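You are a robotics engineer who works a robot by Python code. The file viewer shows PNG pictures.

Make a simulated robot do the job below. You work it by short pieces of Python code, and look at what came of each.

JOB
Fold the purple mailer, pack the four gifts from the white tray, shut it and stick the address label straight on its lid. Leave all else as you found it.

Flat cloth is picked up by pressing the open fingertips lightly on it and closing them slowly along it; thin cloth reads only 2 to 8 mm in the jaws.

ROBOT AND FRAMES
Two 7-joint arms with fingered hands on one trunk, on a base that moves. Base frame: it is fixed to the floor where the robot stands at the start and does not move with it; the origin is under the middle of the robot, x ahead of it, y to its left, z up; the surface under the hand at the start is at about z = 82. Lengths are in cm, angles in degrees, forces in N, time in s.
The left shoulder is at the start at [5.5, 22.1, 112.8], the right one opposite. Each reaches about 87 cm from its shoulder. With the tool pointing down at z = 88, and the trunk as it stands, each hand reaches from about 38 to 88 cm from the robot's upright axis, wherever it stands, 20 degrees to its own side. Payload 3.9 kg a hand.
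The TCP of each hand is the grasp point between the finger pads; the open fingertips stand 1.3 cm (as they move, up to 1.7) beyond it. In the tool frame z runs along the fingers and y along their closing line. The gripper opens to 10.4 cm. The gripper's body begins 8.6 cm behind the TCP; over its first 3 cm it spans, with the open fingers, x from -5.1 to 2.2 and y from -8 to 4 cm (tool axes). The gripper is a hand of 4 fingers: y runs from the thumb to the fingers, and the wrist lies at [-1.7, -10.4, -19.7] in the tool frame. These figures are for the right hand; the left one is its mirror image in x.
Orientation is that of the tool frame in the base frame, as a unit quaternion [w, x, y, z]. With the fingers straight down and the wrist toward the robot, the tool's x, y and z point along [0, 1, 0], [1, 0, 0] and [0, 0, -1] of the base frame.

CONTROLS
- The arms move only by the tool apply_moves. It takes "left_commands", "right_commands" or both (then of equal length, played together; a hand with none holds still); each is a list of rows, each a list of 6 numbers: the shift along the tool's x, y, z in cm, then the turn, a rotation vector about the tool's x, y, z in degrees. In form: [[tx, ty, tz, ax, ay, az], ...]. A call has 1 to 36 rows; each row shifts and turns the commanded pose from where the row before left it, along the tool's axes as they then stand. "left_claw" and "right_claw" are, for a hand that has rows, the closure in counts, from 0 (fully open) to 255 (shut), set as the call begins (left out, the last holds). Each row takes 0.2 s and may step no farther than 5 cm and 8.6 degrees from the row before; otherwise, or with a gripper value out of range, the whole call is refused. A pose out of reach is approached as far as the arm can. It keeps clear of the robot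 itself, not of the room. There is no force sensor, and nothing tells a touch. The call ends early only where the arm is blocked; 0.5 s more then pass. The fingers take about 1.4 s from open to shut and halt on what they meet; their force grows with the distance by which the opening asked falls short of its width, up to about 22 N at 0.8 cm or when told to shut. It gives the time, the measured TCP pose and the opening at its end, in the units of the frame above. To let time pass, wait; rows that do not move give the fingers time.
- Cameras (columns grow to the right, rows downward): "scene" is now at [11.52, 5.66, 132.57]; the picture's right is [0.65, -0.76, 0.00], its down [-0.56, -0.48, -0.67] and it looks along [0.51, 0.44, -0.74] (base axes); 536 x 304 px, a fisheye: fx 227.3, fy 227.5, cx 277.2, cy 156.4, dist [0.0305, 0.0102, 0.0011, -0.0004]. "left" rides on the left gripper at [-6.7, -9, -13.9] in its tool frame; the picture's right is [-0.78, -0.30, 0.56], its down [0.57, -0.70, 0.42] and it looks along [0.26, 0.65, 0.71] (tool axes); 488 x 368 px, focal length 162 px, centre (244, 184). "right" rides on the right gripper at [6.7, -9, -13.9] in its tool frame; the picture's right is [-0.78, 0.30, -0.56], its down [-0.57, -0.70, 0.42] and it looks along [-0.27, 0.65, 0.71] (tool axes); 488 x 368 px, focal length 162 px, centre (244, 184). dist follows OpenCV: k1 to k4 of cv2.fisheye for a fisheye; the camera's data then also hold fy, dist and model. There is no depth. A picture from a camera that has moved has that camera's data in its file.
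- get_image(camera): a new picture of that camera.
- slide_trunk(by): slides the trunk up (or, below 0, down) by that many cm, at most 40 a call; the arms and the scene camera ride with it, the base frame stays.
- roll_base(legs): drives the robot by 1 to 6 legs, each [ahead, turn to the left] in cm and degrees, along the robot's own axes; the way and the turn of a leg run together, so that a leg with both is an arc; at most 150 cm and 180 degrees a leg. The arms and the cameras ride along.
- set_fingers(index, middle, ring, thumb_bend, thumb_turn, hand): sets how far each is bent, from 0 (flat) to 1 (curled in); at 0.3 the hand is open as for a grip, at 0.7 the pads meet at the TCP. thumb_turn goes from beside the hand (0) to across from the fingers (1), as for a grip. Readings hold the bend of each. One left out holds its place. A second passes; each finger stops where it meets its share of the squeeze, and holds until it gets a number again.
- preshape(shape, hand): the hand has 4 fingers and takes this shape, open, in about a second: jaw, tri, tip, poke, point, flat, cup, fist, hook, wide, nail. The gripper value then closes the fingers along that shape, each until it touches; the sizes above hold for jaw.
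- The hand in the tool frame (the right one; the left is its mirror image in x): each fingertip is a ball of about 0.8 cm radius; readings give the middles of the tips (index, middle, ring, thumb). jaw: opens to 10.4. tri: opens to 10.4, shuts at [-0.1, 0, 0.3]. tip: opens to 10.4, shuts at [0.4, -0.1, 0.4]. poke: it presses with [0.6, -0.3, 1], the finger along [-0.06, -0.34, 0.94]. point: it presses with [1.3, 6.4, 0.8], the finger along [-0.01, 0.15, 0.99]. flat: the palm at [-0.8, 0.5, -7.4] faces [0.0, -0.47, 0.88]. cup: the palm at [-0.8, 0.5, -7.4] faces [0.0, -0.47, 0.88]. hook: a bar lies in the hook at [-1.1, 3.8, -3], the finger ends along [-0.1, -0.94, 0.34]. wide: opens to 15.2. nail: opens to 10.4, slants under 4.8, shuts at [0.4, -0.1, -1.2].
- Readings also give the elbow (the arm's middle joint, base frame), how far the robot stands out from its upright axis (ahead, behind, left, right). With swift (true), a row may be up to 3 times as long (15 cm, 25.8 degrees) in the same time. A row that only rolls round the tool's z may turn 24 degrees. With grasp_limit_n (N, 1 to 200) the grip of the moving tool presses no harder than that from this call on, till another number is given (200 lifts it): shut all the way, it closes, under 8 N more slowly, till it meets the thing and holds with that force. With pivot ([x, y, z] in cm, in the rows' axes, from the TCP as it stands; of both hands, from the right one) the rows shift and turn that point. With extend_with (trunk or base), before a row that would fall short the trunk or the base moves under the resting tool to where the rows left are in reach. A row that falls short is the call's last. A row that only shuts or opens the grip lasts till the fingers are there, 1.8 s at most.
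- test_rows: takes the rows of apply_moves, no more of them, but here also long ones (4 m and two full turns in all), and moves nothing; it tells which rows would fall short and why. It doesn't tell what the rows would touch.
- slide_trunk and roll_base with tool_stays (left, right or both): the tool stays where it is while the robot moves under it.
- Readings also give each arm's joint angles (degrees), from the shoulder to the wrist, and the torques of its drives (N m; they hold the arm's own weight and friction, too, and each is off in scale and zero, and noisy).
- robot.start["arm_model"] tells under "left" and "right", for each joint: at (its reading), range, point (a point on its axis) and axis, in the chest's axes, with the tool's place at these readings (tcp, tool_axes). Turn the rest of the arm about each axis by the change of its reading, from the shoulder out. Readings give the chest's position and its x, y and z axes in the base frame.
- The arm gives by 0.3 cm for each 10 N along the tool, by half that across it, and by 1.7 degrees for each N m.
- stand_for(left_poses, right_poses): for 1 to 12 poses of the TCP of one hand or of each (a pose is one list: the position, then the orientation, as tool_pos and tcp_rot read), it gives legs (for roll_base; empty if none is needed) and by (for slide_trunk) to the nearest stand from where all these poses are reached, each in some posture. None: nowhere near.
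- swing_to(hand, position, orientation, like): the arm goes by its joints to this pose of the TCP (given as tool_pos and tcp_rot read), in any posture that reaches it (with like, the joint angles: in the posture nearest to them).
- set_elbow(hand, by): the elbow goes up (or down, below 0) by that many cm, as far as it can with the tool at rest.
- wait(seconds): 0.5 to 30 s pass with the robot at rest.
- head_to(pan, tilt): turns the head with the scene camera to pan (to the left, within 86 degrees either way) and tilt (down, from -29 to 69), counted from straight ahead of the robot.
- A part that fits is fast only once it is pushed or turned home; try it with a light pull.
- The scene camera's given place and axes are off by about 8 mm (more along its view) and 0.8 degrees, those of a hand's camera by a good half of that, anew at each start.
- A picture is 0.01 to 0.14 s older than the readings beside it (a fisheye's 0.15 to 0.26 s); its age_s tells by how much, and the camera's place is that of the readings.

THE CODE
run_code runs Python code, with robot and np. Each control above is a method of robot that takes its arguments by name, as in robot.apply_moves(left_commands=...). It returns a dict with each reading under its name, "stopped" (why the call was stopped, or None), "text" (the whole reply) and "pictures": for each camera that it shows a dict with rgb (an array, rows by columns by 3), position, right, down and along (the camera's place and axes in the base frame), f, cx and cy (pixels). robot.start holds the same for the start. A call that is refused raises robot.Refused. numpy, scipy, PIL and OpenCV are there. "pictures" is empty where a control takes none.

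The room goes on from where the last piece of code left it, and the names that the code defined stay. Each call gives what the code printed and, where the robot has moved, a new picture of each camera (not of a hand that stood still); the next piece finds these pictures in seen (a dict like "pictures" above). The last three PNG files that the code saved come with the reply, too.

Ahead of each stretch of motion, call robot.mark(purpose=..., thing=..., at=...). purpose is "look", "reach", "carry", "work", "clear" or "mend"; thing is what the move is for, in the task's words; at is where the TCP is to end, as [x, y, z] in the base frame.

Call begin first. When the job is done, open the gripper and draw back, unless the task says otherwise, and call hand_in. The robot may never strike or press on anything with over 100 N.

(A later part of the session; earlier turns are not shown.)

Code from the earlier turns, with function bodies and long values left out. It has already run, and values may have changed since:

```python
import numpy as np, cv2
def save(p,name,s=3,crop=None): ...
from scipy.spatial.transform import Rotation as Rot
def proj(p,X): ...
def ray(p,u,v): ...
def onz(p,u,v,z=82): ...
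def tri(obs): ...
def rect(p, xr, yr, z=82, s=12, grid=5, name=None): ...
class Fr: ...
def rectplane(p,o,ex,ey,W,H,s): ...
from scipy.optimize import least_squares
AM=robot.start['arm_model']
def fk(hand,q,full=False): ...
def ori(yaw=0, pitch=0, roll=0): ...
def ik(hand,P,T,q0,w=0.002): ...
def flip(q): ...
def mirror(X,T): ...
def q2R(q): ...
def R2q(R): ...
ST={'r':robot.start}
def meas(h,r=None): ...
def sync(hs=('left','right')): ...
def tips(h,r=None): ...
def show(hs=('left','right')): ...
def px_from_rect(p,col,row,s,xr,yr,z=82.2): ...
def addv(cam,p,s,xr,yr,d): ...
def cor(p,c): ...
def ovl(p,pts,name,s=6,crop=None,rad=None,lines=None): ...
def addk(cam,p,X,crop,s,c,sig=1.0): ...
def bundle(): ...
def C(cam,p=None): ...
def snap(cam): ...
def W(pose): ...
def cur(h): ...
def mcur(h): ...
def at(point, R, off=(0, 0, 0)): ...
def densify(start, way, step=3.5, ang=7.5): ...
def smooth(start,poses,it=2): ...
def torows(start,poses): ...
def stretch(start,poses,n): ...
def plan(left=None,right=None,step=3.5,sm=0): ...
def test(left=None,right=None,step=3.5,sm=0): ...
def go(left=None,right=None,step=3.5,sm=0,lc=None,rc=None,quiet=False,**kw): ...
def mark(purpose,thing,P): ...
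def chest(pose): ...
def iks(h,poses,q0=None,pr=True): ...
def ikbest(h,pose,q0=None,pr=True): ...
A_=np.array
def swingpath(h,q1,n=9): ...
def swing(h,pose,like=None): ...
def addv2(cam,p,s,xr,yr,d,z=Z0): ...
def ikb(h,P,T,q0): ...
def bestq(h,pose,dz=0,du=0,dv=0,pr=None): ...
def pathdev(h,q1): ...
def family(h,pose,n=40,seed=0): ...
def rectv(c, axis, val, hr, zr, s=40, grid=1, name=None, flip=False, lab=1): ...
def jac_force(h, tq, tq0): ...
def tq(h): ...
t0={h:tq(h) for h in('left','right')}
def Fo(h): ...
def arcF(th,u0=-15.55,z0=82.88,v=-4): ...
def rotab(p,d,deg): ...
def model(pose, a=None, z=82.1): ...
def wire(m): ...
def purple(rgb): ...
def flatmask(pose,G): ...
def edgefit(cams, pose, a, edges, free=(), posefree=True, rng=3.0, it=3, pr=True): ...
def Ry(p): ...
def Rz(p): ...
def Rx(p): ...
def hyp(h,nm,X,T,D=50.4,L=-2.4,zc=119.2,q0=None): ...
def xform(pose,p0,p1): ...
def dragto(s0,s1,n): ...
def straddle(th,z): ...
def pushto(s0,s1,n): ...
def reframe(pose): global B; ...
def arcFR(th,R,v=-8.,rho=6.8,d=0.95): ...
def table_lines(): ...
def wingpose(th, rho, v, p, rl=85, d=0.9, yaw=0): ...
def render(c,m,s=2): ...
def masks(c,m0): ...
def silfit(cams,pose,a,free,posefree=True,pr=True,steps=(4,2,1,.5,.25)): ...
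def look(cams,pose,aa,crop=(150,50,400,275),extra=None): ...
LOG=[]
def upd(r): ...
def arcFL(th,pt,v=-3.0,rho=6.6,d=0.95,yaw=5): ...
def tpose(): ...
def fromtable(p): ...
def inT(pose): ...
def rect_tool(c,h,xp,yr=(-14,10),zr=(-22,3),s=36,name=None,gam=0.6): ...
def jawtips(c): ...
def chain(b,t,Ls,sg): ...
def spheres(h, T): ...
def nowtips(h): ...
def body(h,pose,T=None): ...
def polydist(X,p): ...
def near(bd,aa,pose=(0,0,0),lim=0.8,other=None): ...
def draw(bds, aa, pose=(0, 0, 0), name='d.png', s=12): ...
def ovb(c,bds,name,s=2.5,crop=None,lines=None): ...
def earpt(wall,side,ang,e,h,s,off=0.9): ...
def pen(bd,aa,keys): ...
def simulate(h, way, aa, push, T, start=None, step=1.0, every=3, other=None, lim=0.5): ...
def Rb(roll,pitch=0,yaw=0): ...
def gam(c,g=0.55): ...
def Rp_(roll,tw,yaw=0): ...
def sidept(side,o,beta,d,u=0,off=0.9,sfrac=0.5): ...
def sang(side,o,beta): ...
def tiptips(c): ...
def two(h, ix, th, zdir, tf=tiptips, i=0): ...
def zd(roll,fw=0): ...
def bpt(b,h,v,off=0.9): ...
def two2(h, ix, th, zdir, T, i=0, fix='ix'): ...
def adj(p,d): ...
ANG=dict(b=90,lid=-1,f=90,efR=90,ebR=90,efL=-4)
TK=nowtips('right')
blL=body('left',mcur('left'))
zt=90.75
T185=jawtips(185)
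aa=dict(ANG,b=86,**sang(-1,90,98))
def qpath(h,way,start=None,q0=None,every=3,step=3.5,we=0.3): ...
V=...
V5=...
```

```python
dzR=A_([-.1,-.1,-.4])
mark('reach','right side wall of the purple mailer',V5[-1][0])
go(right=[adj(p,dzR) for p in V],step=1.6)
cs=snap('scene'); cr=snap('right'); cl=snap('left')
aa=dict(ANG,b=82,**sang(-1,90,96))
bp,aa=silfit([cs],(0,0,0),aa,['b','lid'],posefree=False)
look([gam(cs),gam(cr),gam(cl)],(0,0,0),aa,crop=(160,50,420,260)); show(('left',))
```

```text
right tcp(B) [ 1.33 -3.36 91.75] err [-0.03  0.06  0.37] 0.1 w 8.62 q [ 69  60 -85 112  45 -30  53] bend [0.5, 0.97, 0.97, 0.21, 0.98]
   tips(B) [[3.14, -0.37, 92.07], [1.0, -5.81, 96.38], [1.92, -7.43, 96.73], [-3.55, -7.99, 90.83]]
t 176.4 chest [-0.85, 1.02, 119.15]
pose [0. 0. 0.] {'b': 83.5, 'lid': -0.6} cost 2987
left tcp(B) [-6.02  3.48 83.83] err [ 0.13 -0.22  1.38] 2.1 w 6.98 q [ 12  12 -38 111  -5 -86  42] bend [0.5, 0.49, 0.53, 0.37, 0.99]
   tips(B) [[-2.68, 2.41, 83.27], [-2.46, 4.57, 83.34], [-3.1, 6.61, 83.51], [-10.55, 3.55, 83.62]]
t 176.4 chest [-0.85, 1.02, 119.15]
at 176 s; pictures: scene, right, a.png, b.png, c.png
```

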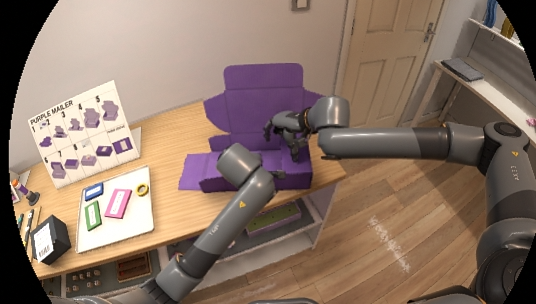

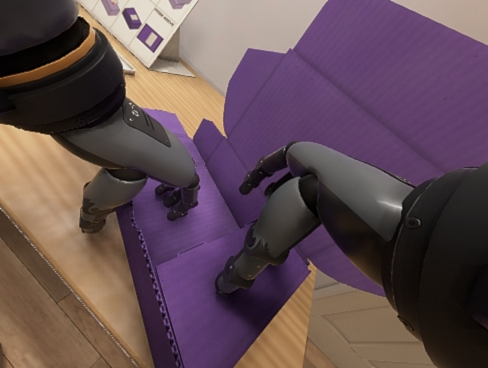

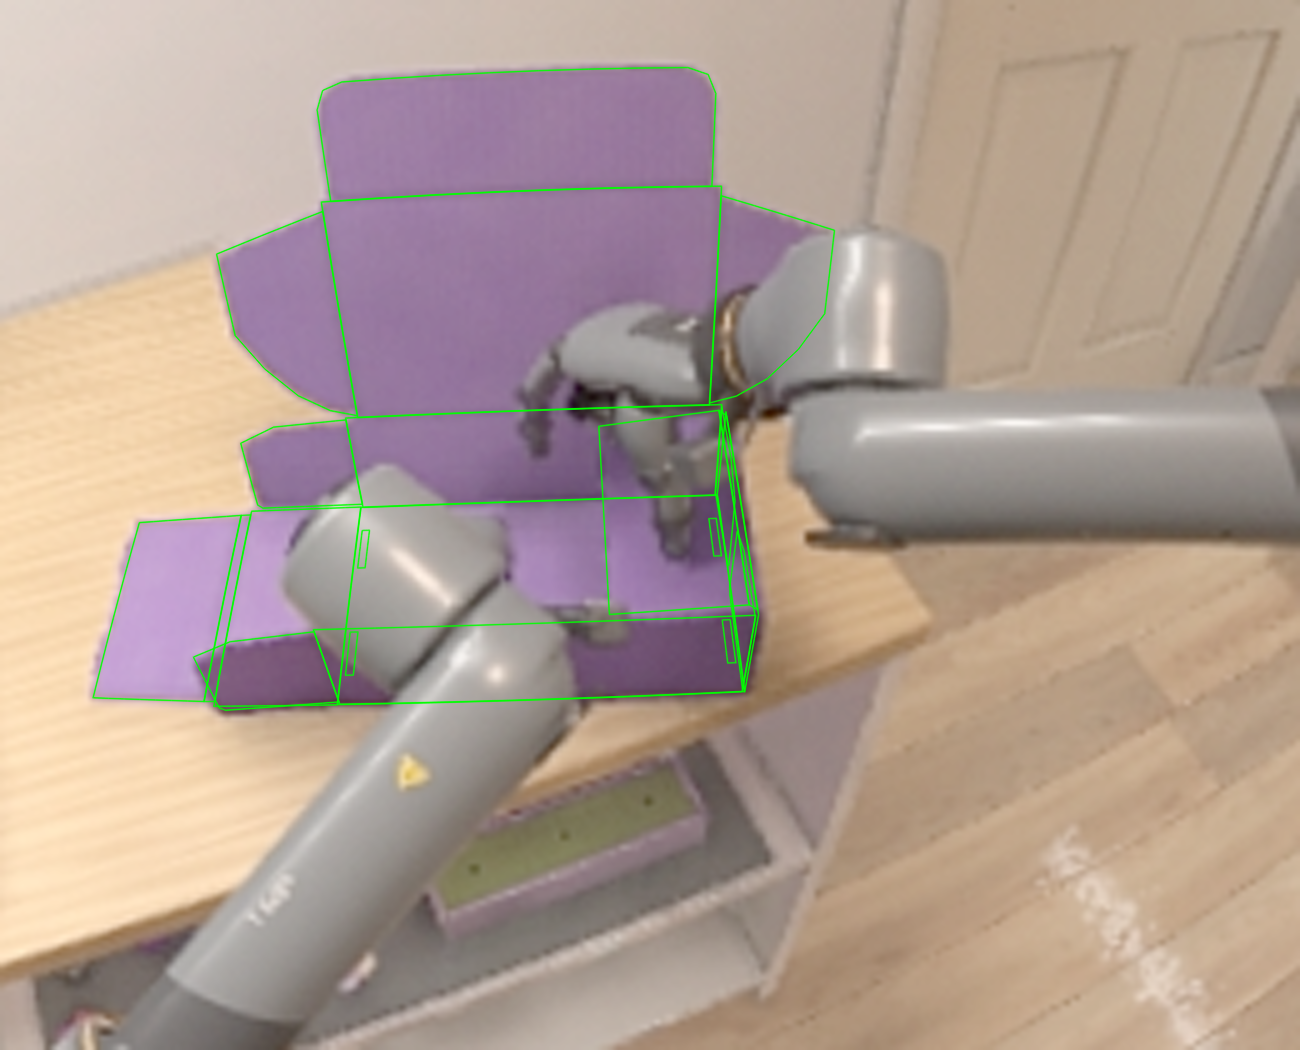

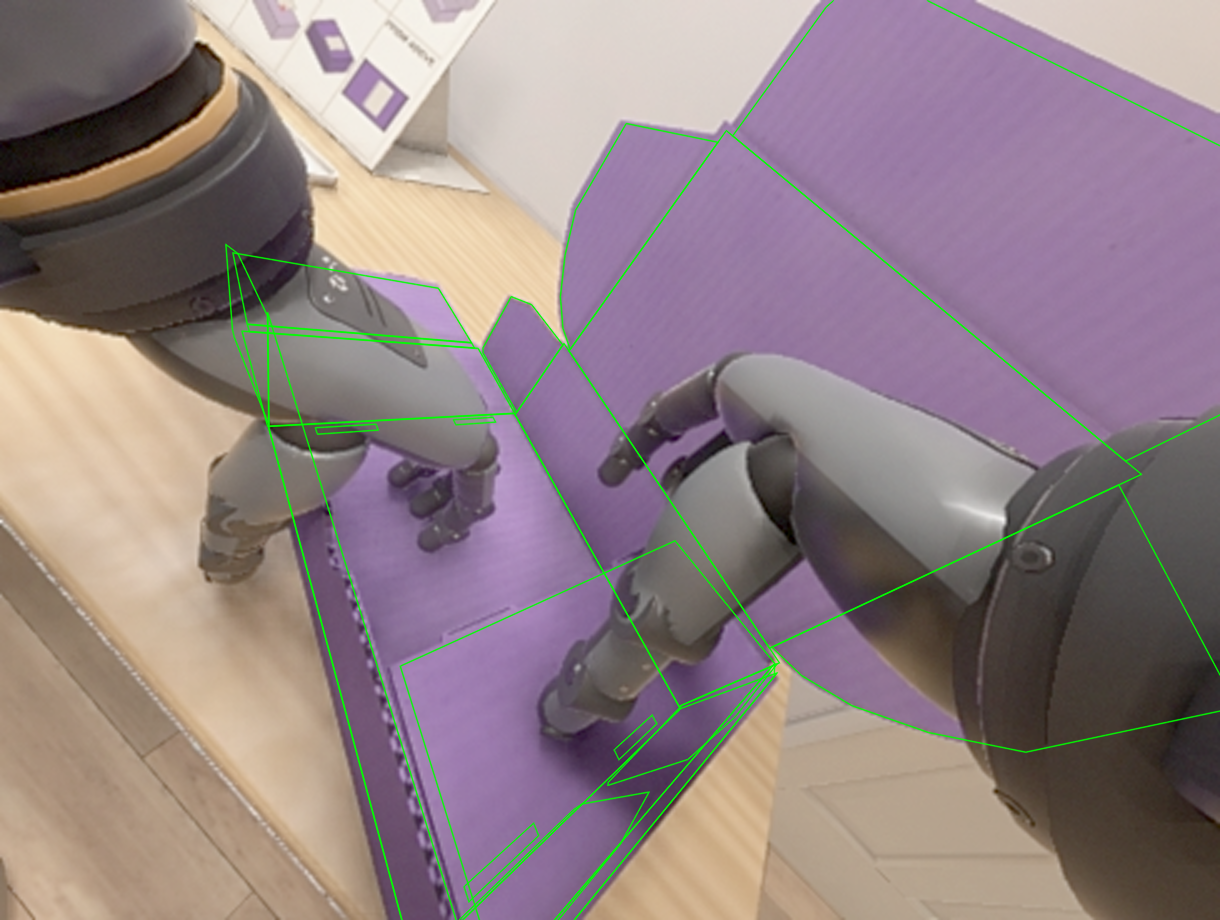

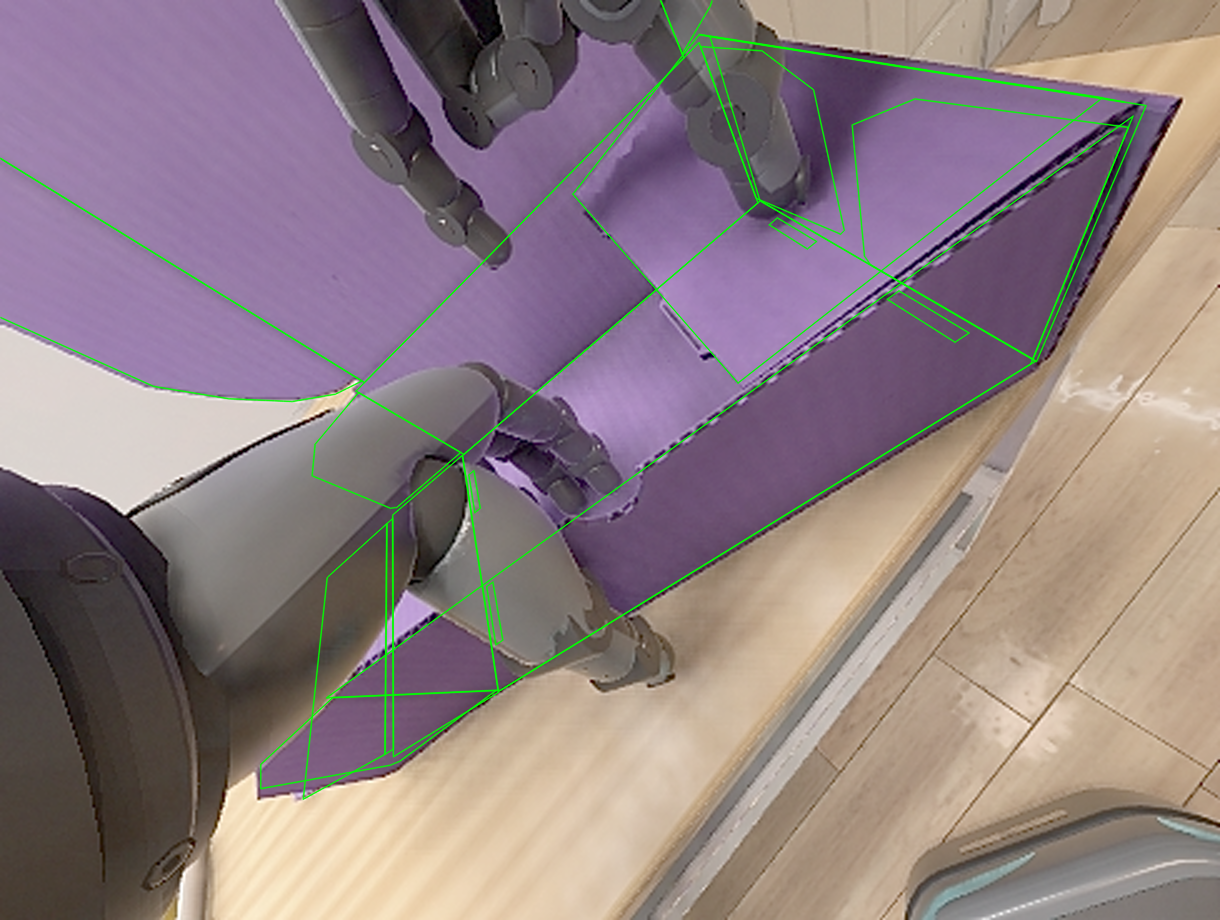

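```python
def qpathm(h,way,start=None,q0=None,every=3,step=3.5):
    # least joint motion, as the robot seems to do
    q=A_(ST['r'][h+'_joint angles']) if q0 is None else A_(q0,float); rg=A_(AM[h]['range']); L=densify(start or cur(h),way,step); mid=rg.mean(1); half=(rg[:,1]-rg[:,0])/2
    for i,p in enumerate(L):
        P,T=chest(p); qq=q.copy()
        def f(x):
            p_,t_=fk(h,x); return np.r_[3*(p_-P),np.degrees(Rot.from_matrix(t_@T.T).as_rotvec()),0.02*(x-qq),0.2*((x-mid)/half)**7]
        r=least_squares(f,np.clip(q,rg[:,0]+1.1,rg[:,1]-1.1),bounds=(rg[:,0]+1,rg[:,1]-1),max_nfev=40); q=r.x
        if i%every==0 or i==len(L)-1: print('  ',i,q.round().astype(int),round(np.linalg.norm(r.fun[:6])/3,2))
    return q
print(ST['r']['right_elbow'])
r=upd(robot.set_elbow(hand='right',by=-19)); print(r['text'][:300]); print(ST['r']['right_elbow']); show(('right',))
qpathm('right',V5);
```

```text
[33.21, -37.12, 117.6]
clock: 178.0
left_tool_pos: [50.06, 10.41, 83.83]
left_tcp_rot: [-0.015, 0.69, 0.724, -0.021]
left_gripper_width: 6.97
left_shape: jaw
left_bend: [0.5, 0.49, 0.53, 0.37, 0.99]
left_fingertips: [[-1.05, 3.37, 0.4], [1.11, 3.57, 0.3], [3.14, 2.91, 0.15], [0.05, -4.52, 0.44]]
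left_joint angles: [12.3, 
[26.48, -31.45, 98.94]
right tcp(B) [ 1.2  -3.36 91.64] err [-0.16  0.05  0.26] 0.4 w 8.56 q [ 30  32 -36 110  41 -63  16] bend [0.5, 0.97, 0.97, 0.25, 0.99]
   tips(B) [[2.99, -0.36, 91.95], [0.91, -5.81, 96.28], [1.84, -7.42, 96.62], [-3.65, -8.03, 90.74]]
t 178.0 chest [-0.84, 1.03, 119.22]
   0 [ 29  35 -35 111  47 -60   8] 0.0
   3 [ 29  40 -32 111  67 -59 -16] 0.0
   6 [ 37  37 -30  99  87 -71 -44] 0.0
   9 [ 45  38 -38  97  80 -79 -37] 0.0
   10 [ 46  40 -39  98  79 -82 -36] 0.0
at 178 s; pictures: scene
```

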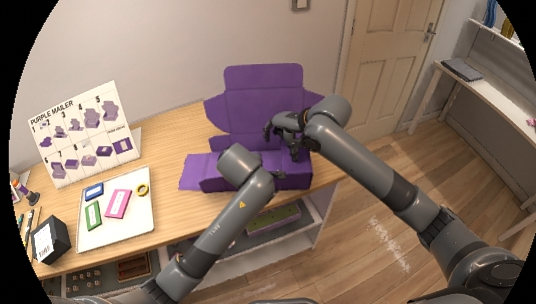

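```python
dzR=A_([0,-.05,-.3])
V5=[(*adj(at(A_([-2.4,-7.5,zt]),ori(70,15,2),T185[3]),dzR),0.65),adj(at(A_([-1.2,-7.8,zt]),ori(88,13),T185[3]),dzR),adj(at(A_([-0.8,-9.3,zt+.2]),ori(90,-3),T185[3]),dzR),adj(at(A_([-0.8,-11.2,91.4]),ori(90,-8),T185[3]),dzR)]
go(right=V5,step=1.2,rc=185)
cs=snap('scene'); cr=snap('right'); cl=snap('left')
look([gam(cs),gam(cr),gam(cl)],(0,0,0),dict(aa,**sang(-1,90,98)),crop=(160,50,420,260))
```

```text
right tcp(B) [-0.8  -8.91 91.4 ] err [0.   0.03 0.38] 0.4 w 2.96 q [ 48  40 -41  97  80 -81 -36] bend [0.59, 0.59, 0.59, 0.59, 1.0]
   tips(B) [[-1.63, -6.72, 90.63], [0.31, -6.72, 90.71], [2.24, -6.71, 91.12], [-0.85, -11.39, 91.42]]
t 181.2 chest [-0.84, 1.03, 119.22]
at 181 s; pictures: scene, right, a.png, b.png, c.png
```

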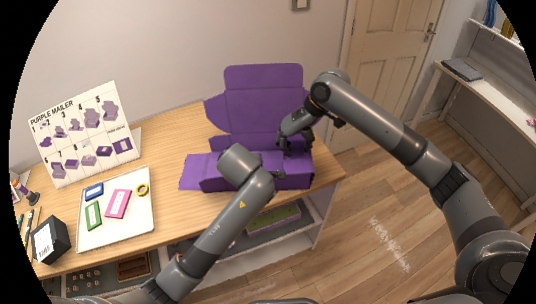

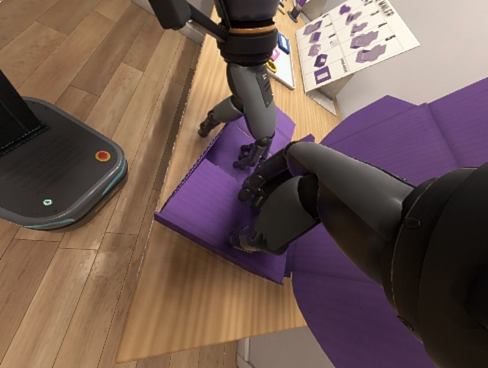

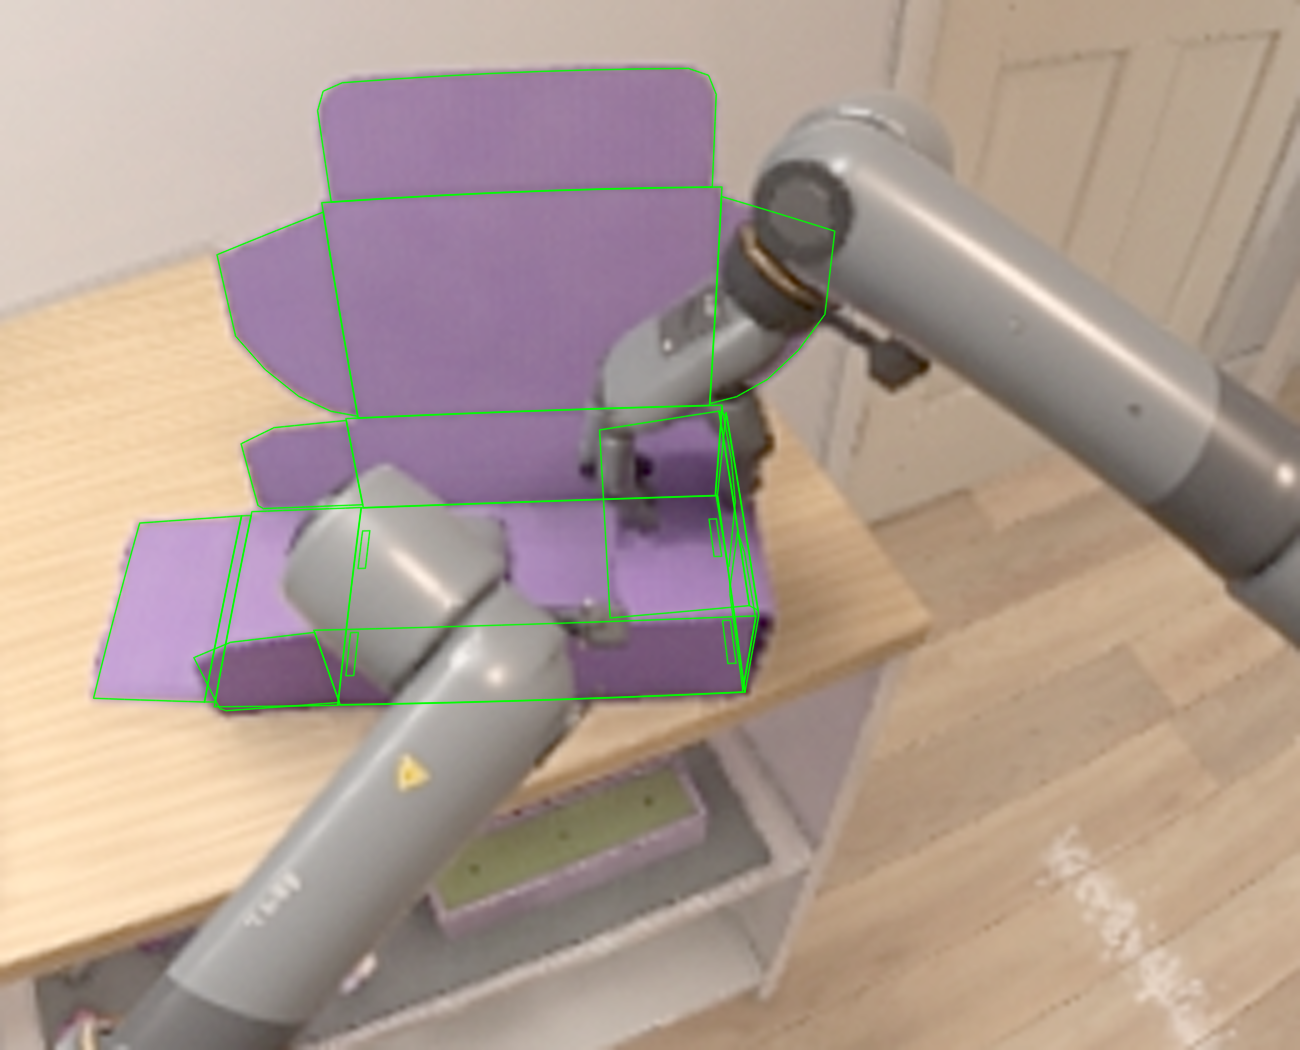

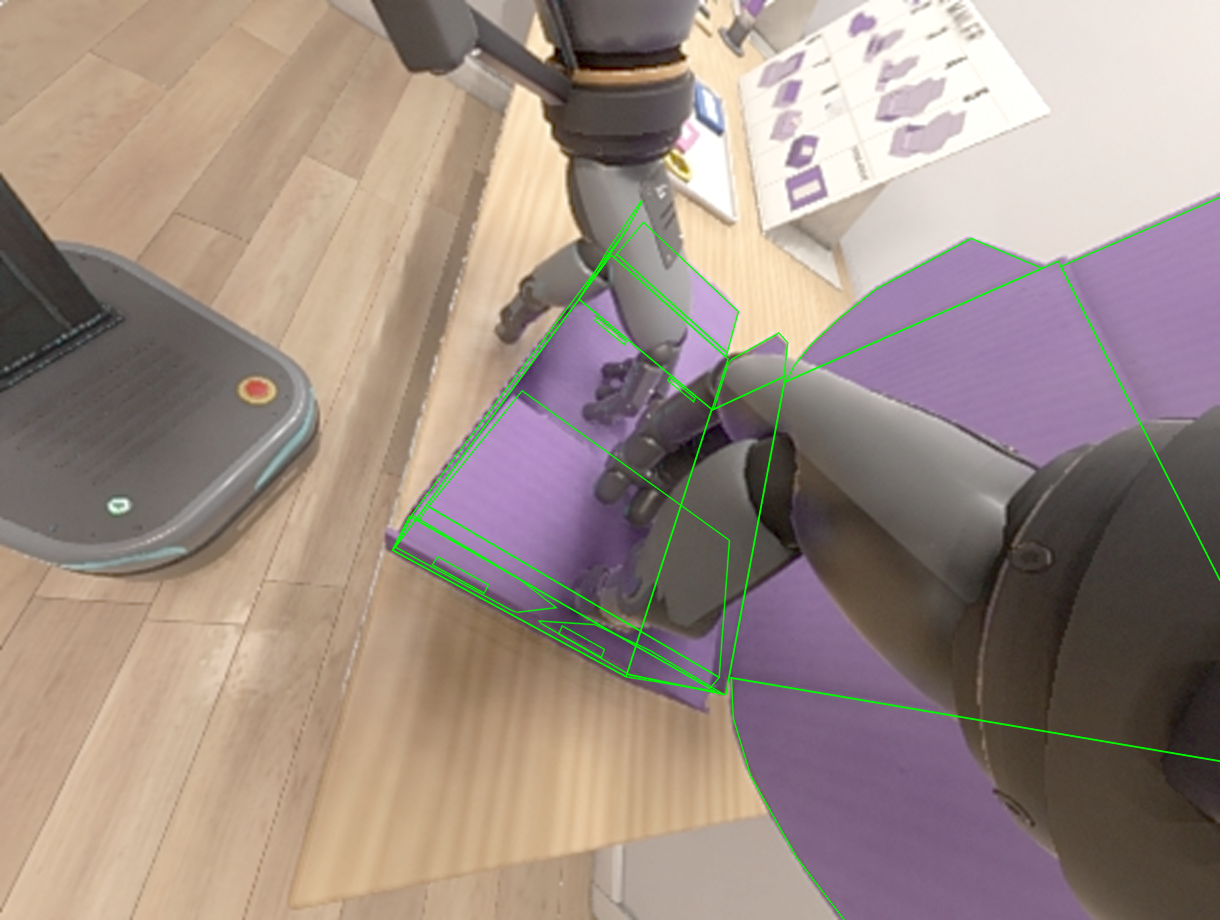

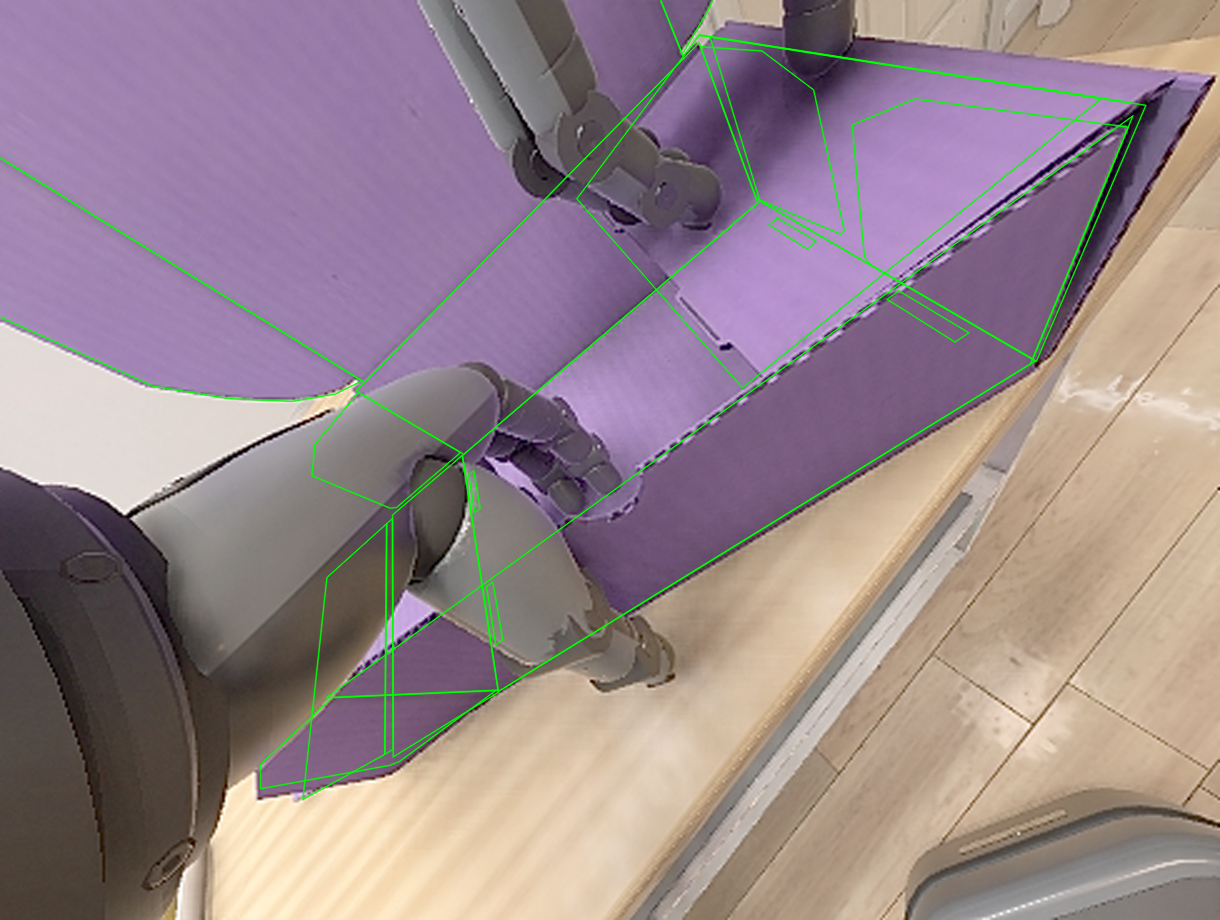

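```python
def pinchpose(side,fv,fz,pitch,c,u=0.3):
    # middle fingertip at (u,fv,fz); hand across the side wall, thumb outside
    T=jawtips(c)*([1,1,1] if side<0 else [-1,1,1]); p=at(A_([u,fv,fz]),ori(-90*side,pitch),T[1]); 
    return p
dzR=A_([0,0,-.3])
W1=pinchpose(-1,-7.2,90.6,-8,95); W2=pinchpose(-1,-7.1,90.3,11,95); W3=pinchpose(-1,-7.4,88.7,8,150); W4=pinchpose(-1,-8.3,86.2,3,178)
for p,c,o,be in ((W1,95,83,104),(W2,95,83,108),(W3,150,90,122),(W4,178,90,146)):
    print((p[0]+jawtips(c)@p[1].T).round(1).tolist(),near(body('right',p,c),dict(aa,**sang(-1,o,be)),other=blL,lim=.6))
mark('work','right inner wall of the purple mailer',W4[0])
go(right=[(*adj(W1,dzR),0.8),adj(W2,dzR)],step=1.2,rc=95,quiet=True)
go(right=[adj(W3,dzR)],step=0.6,rc=150)
cs=snap('scene'); cr=snap('right'); cl=snap('left')
look([gam(cs),gam(cr),gam(cl)],(0,0,0),dict(aa,**sang(-1,90,122)),crop=(160,50,420,260))
```

```text
[[-1.8, -7.3, 90.7], [0.3, -7.2, 90.6], [2.5, -7.1, 91.0], [-0.8, -15.3, 92.0]] {'iR': (-0.0, 'mid3')}
[[-1.8, -7.2, 90.3], [0.3, -7.1, 90.3], [2.5, -7.2, 90.7], [-0.8, -15.2, 89.0]] {'iR': (0.1, 'mid3')}
[[-1.7, -7.4, 88.7], [0.3, -7.4, 88.7], [2.4, -7.5, 89.1], [-0.8, -13.3, 88.1]] {'efR': (0.3, 'th3'), 'oR': (0.2, 'th3'), 'iR': (-0.0, 'mid3')}
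[[-1.7, -8.3, 86.2], [0.3, -8.3, 86.2], [2.4, -8.3, 86.6], [-0.8, -13.1, 86.1]] {'efR': (0.1, 'th3'), 'oR': (-0.0, 'th3'), 'iR': (-0.4, 'ix3')}
right tcp(B) [ -0.72 -10.42  88.59] err [ 0.08 -0.05  0.2 ] 0.3 w 4.58 q [ 37  42 -32  96  90 -73 -50] bend [0.53, 0.51, 0.55, 0.53, 1.0]
   tips(B) [[-1.56, -7.46, 88.58], [0.4, -7.19, 88.64], [2.47, -7.79, 88.92], [-0.68, -13.57, 87.8]]
t 184.1 chest [-0.85, 1.0, 119.22]
at 184 s; pictures: scene, right, a.png, b.png, c.png
```

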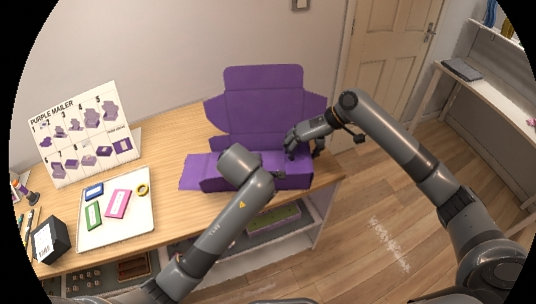

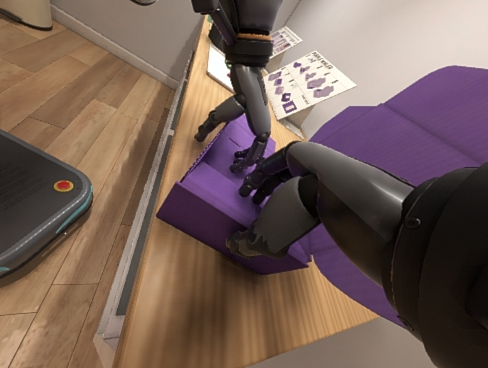

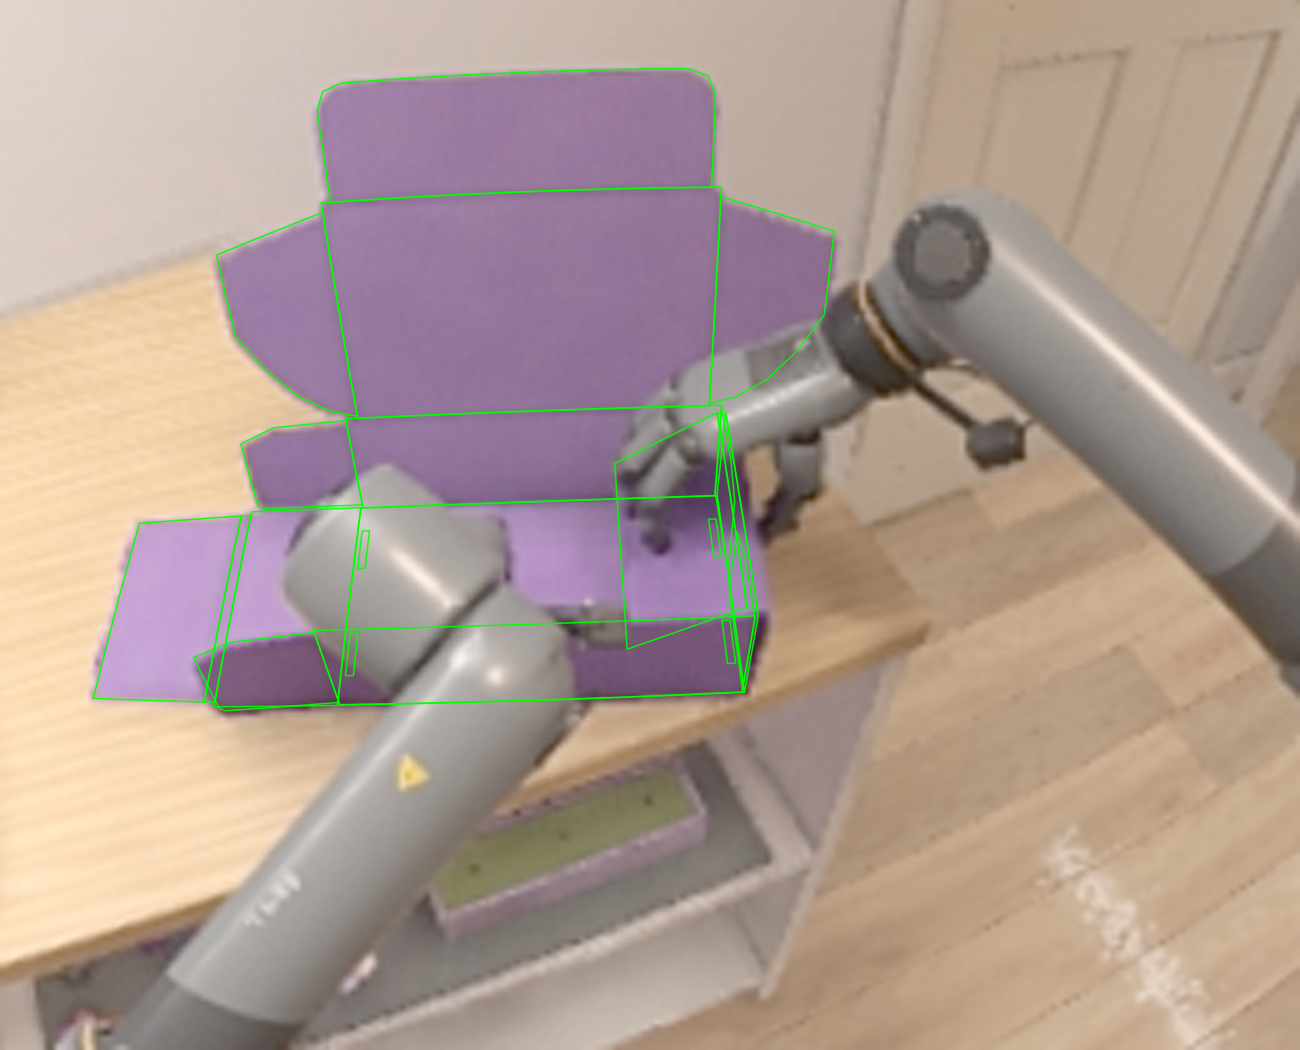

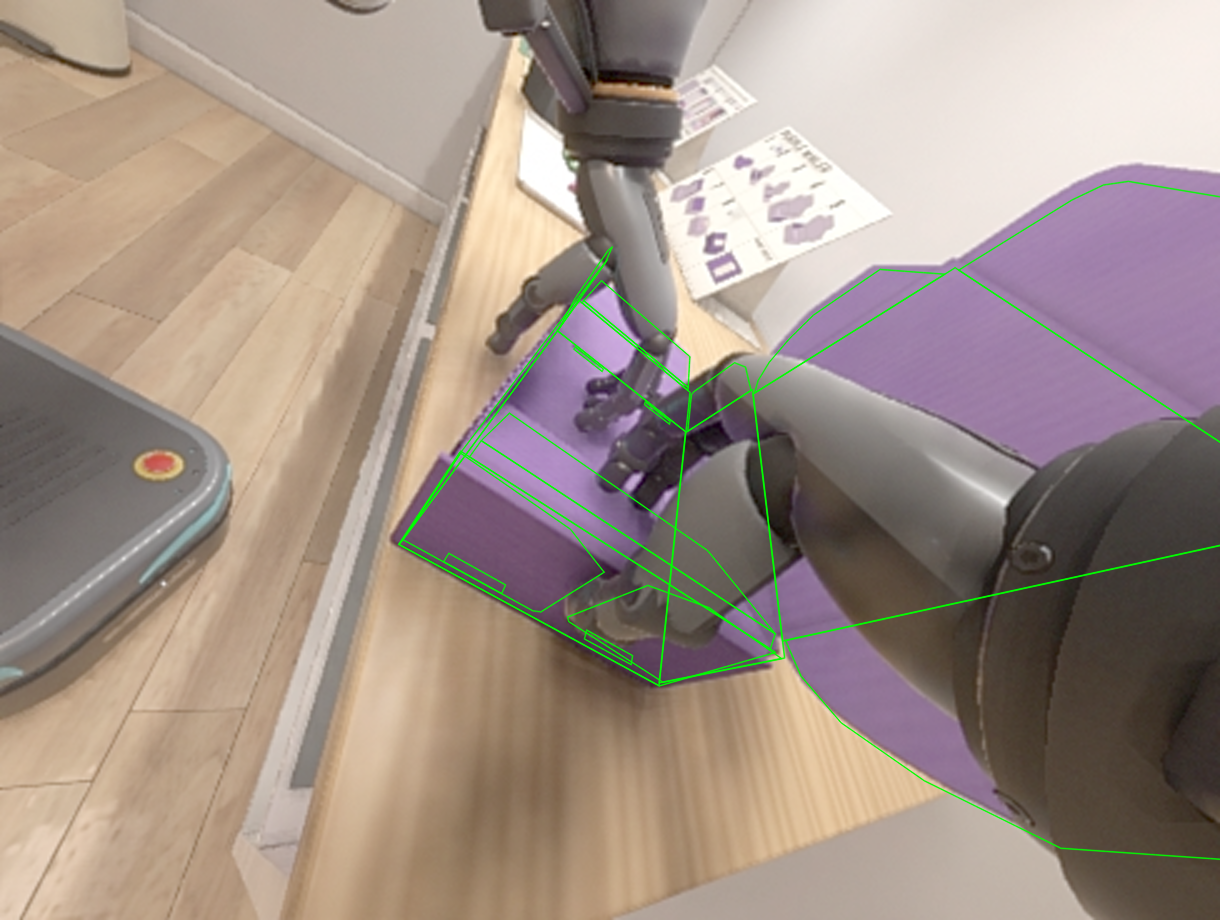

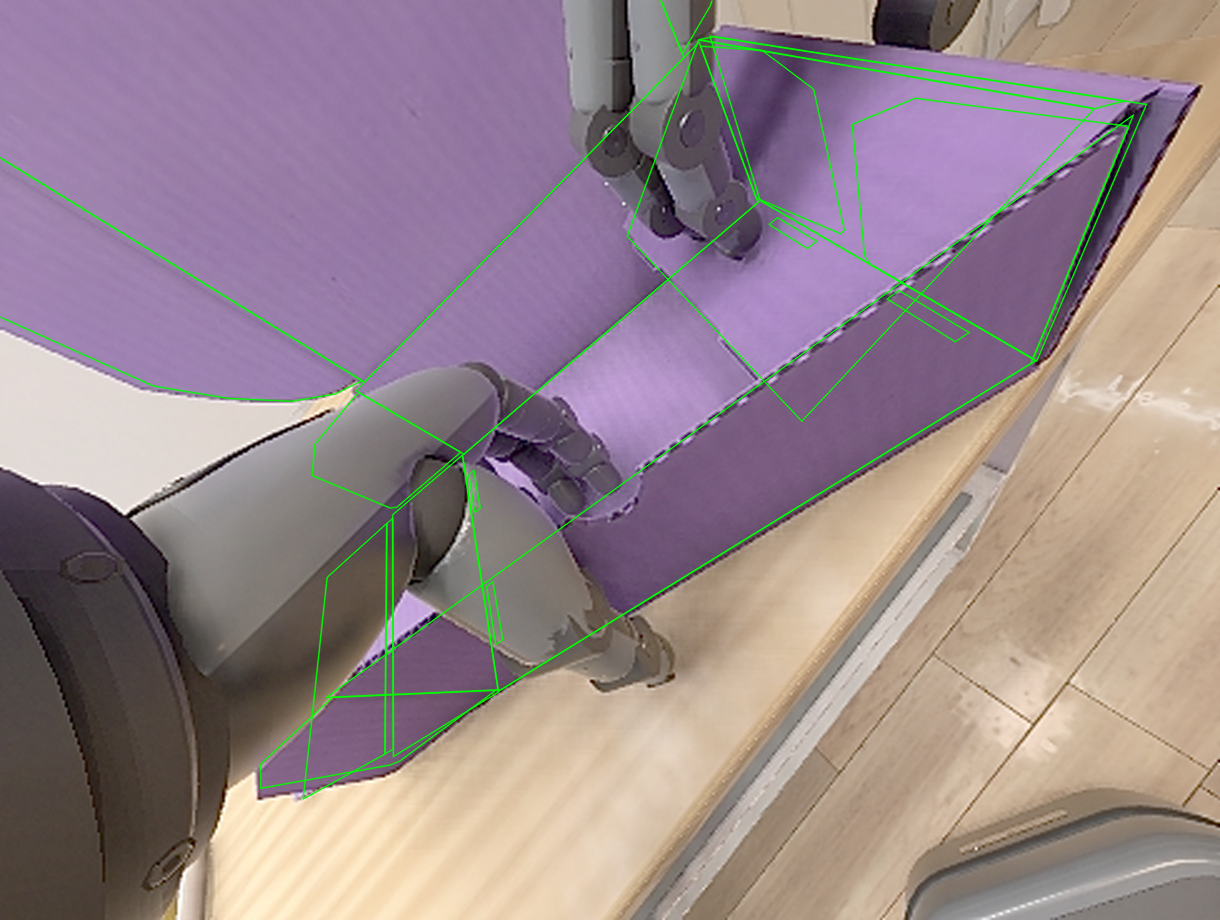

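```python
W4=pinchpose(-1,-8.1,86.4,3,178); W5=(A_([-0.7,-11.8,85.5]),ori(90,0))
go(right=[adj(W4,dzR)],step=0.7,rc=178)
c1=[snap('scene'),snap('right'),snap('left')]
t0['right']=tq('right')
r=go(right=[adj(W5,dzR),adj(W5,dzR),adj(W5,dzR)],step=0.45,rc=255); print(Fo('right')); print(r['text'][-400:])
cs=snap('scene'); cr=snap('right'); cl=snap('left')
ovl(gam(c1[2]),[],'a.png',5,(260,0,488,170)); ovl(gam(cl),[],'b.png',5,(260,0,488,170)); ovl(gam(cr),[],'c.png',5,(130,140,340,300));
```

```text
right tcp(B) [ -0.7  -10.6   86.75] err [ 0.1  -0.11  0.37] 0.3 w 3.44 q [ 38  41 -36  95  85 -73 -48] bend [0.59, 0.58, 0.59, 0.56, 1.0]
   tips(B) [[-1.58, -8.39, 86.51], [0.46, -8.2, 86.6], [2.45, -8.38, 86.93], [-0.64, -13.22, 86.35]]
t 185.2 chest [-0.87, 0.98, 119.22]
right tcp(B) [ -0.76 -11.47  86.28] err [-0.06  0.33  1.08] 0.8 w 2.27 q [ 39  42 -37  95  84 -74 -48] bend [0.64, 0.64, 0.64, 0.61, 1.0]
   tips(B) [[-1.57, -9.8, 86.06], [0.38, -9.76, 86.14], [2.3, -9.8, 86.28], [-0.79, -13.07, 86.18]]
t 187.0 chest [-1.11, 1.04, 119.25]
[-1.4  4.  11. ]
 -1.32, -0.39, -0.22]
right_elbow: [29.57, -34.34, 104.01]
right joints allow a turn about the tool's z of: [100.0, -140.0]
trunk travel left (down, up): [-64.5, 29.5]
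robot x, y, heading: [-0.92, 0.76, 4.8]
stands out: [62.5, 23.5, 33.1, 45.9]
chest position: [-1.11, 1.04, 119.25]
chest axes: [[0.9965, 0.083, 0.0035], [-0.083, 0.9965, 0.0001], [-0.0034, -0.0004, 1.0]]
head pan, tilt: [-4.1, 50.1]
at 187 s; pictures: scene, right, a.png, b.png, c.png
```

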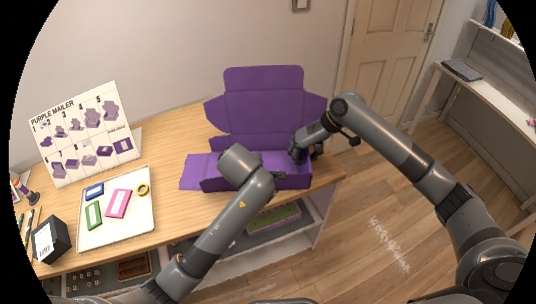

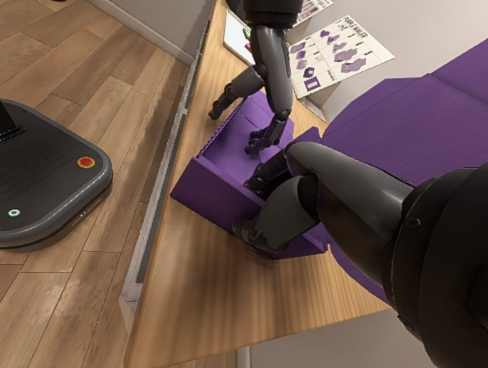

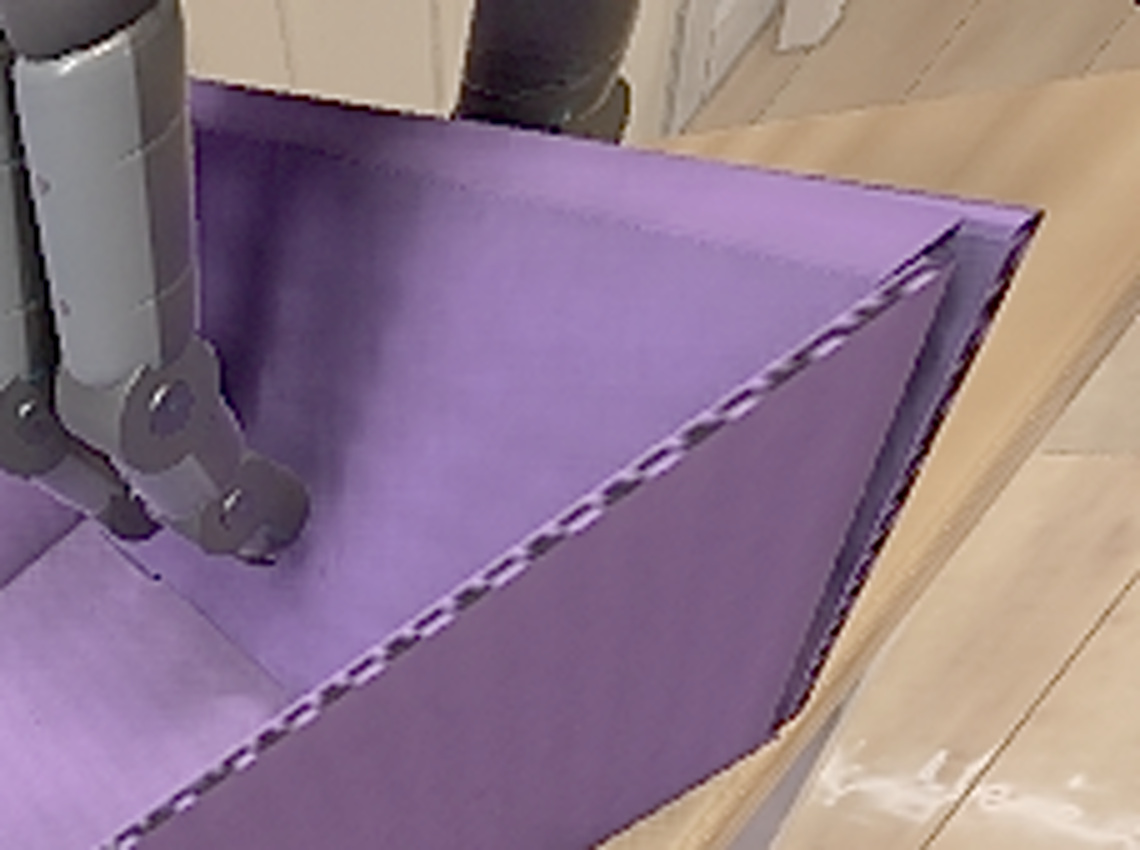

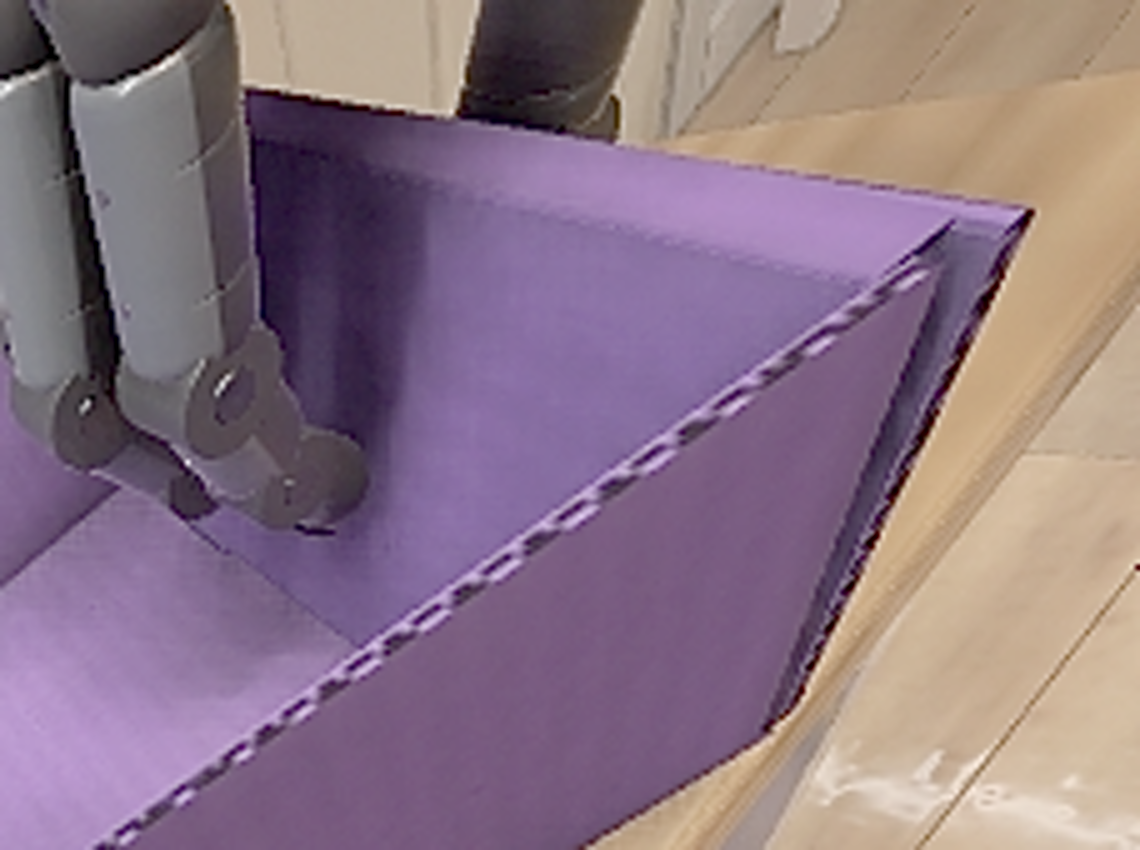

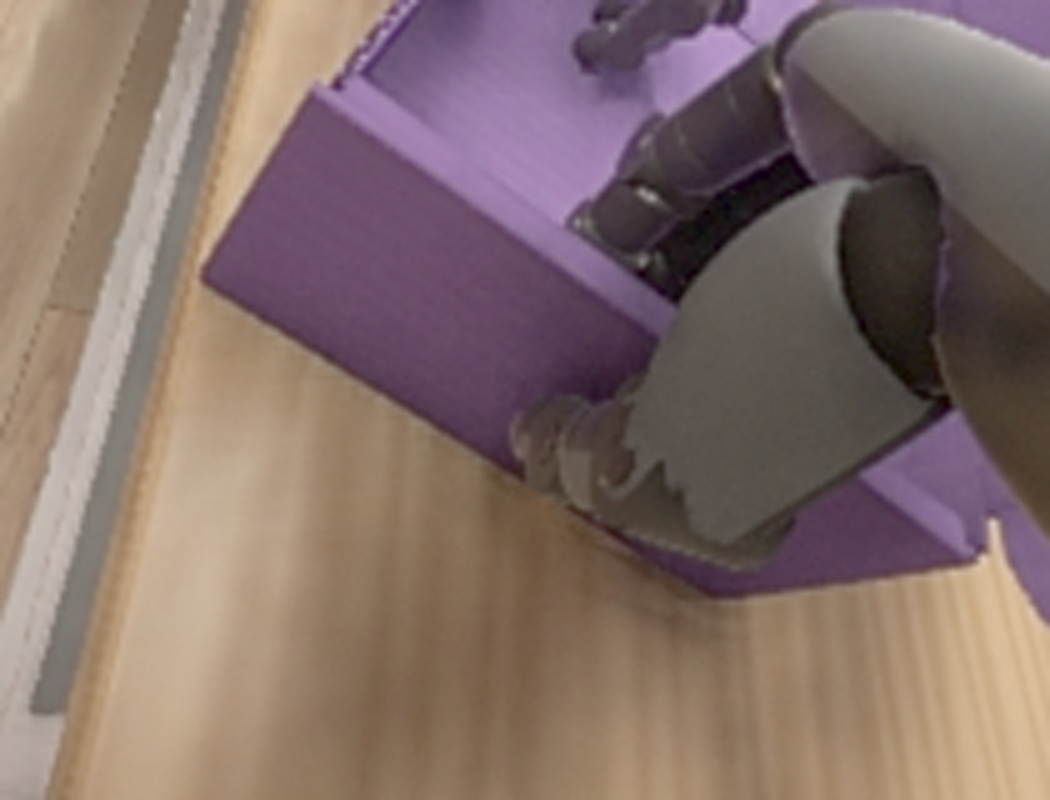

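```python
W6=(A_([-0.7,-11.8,86.55]),ori(90,0))
r=go(right=[W6,W6,W6],step=0.45); print(Fo('right'))
cs=snap('scene'); cr=snap('right'); cl=snap('left')
ovl(gam(cl),[],'b.png',5,(260,0,488,170)); ovl(gam(cr),[],'c.png',5,(130,140,340,300)); ovl(gam(cs),[],'a.png',12,(270,130,340,200));
```

```text
right tcp(B) [ -0.7  -11.64  86.57] err [-0.    0.16  0.02] 0.4 w 1.57 q [ 39  42 -37  95  84 -75 -47] bend [0.67, 0.67, 0.66, 0.64, 1.0]
   tips(B) [[-1.49, -10.4, 86.3], [0.36, -10.28, 86.36], [2.37, -10.32, 86.67], [-0.66, -12.93, 86.42]]
t 188.5 chest [-0.73, 1.04, 119.17]
[ -0.6   4.1 -10.8]
at 189 s; pictures: scene, right, b.png, c.png, a.png
```

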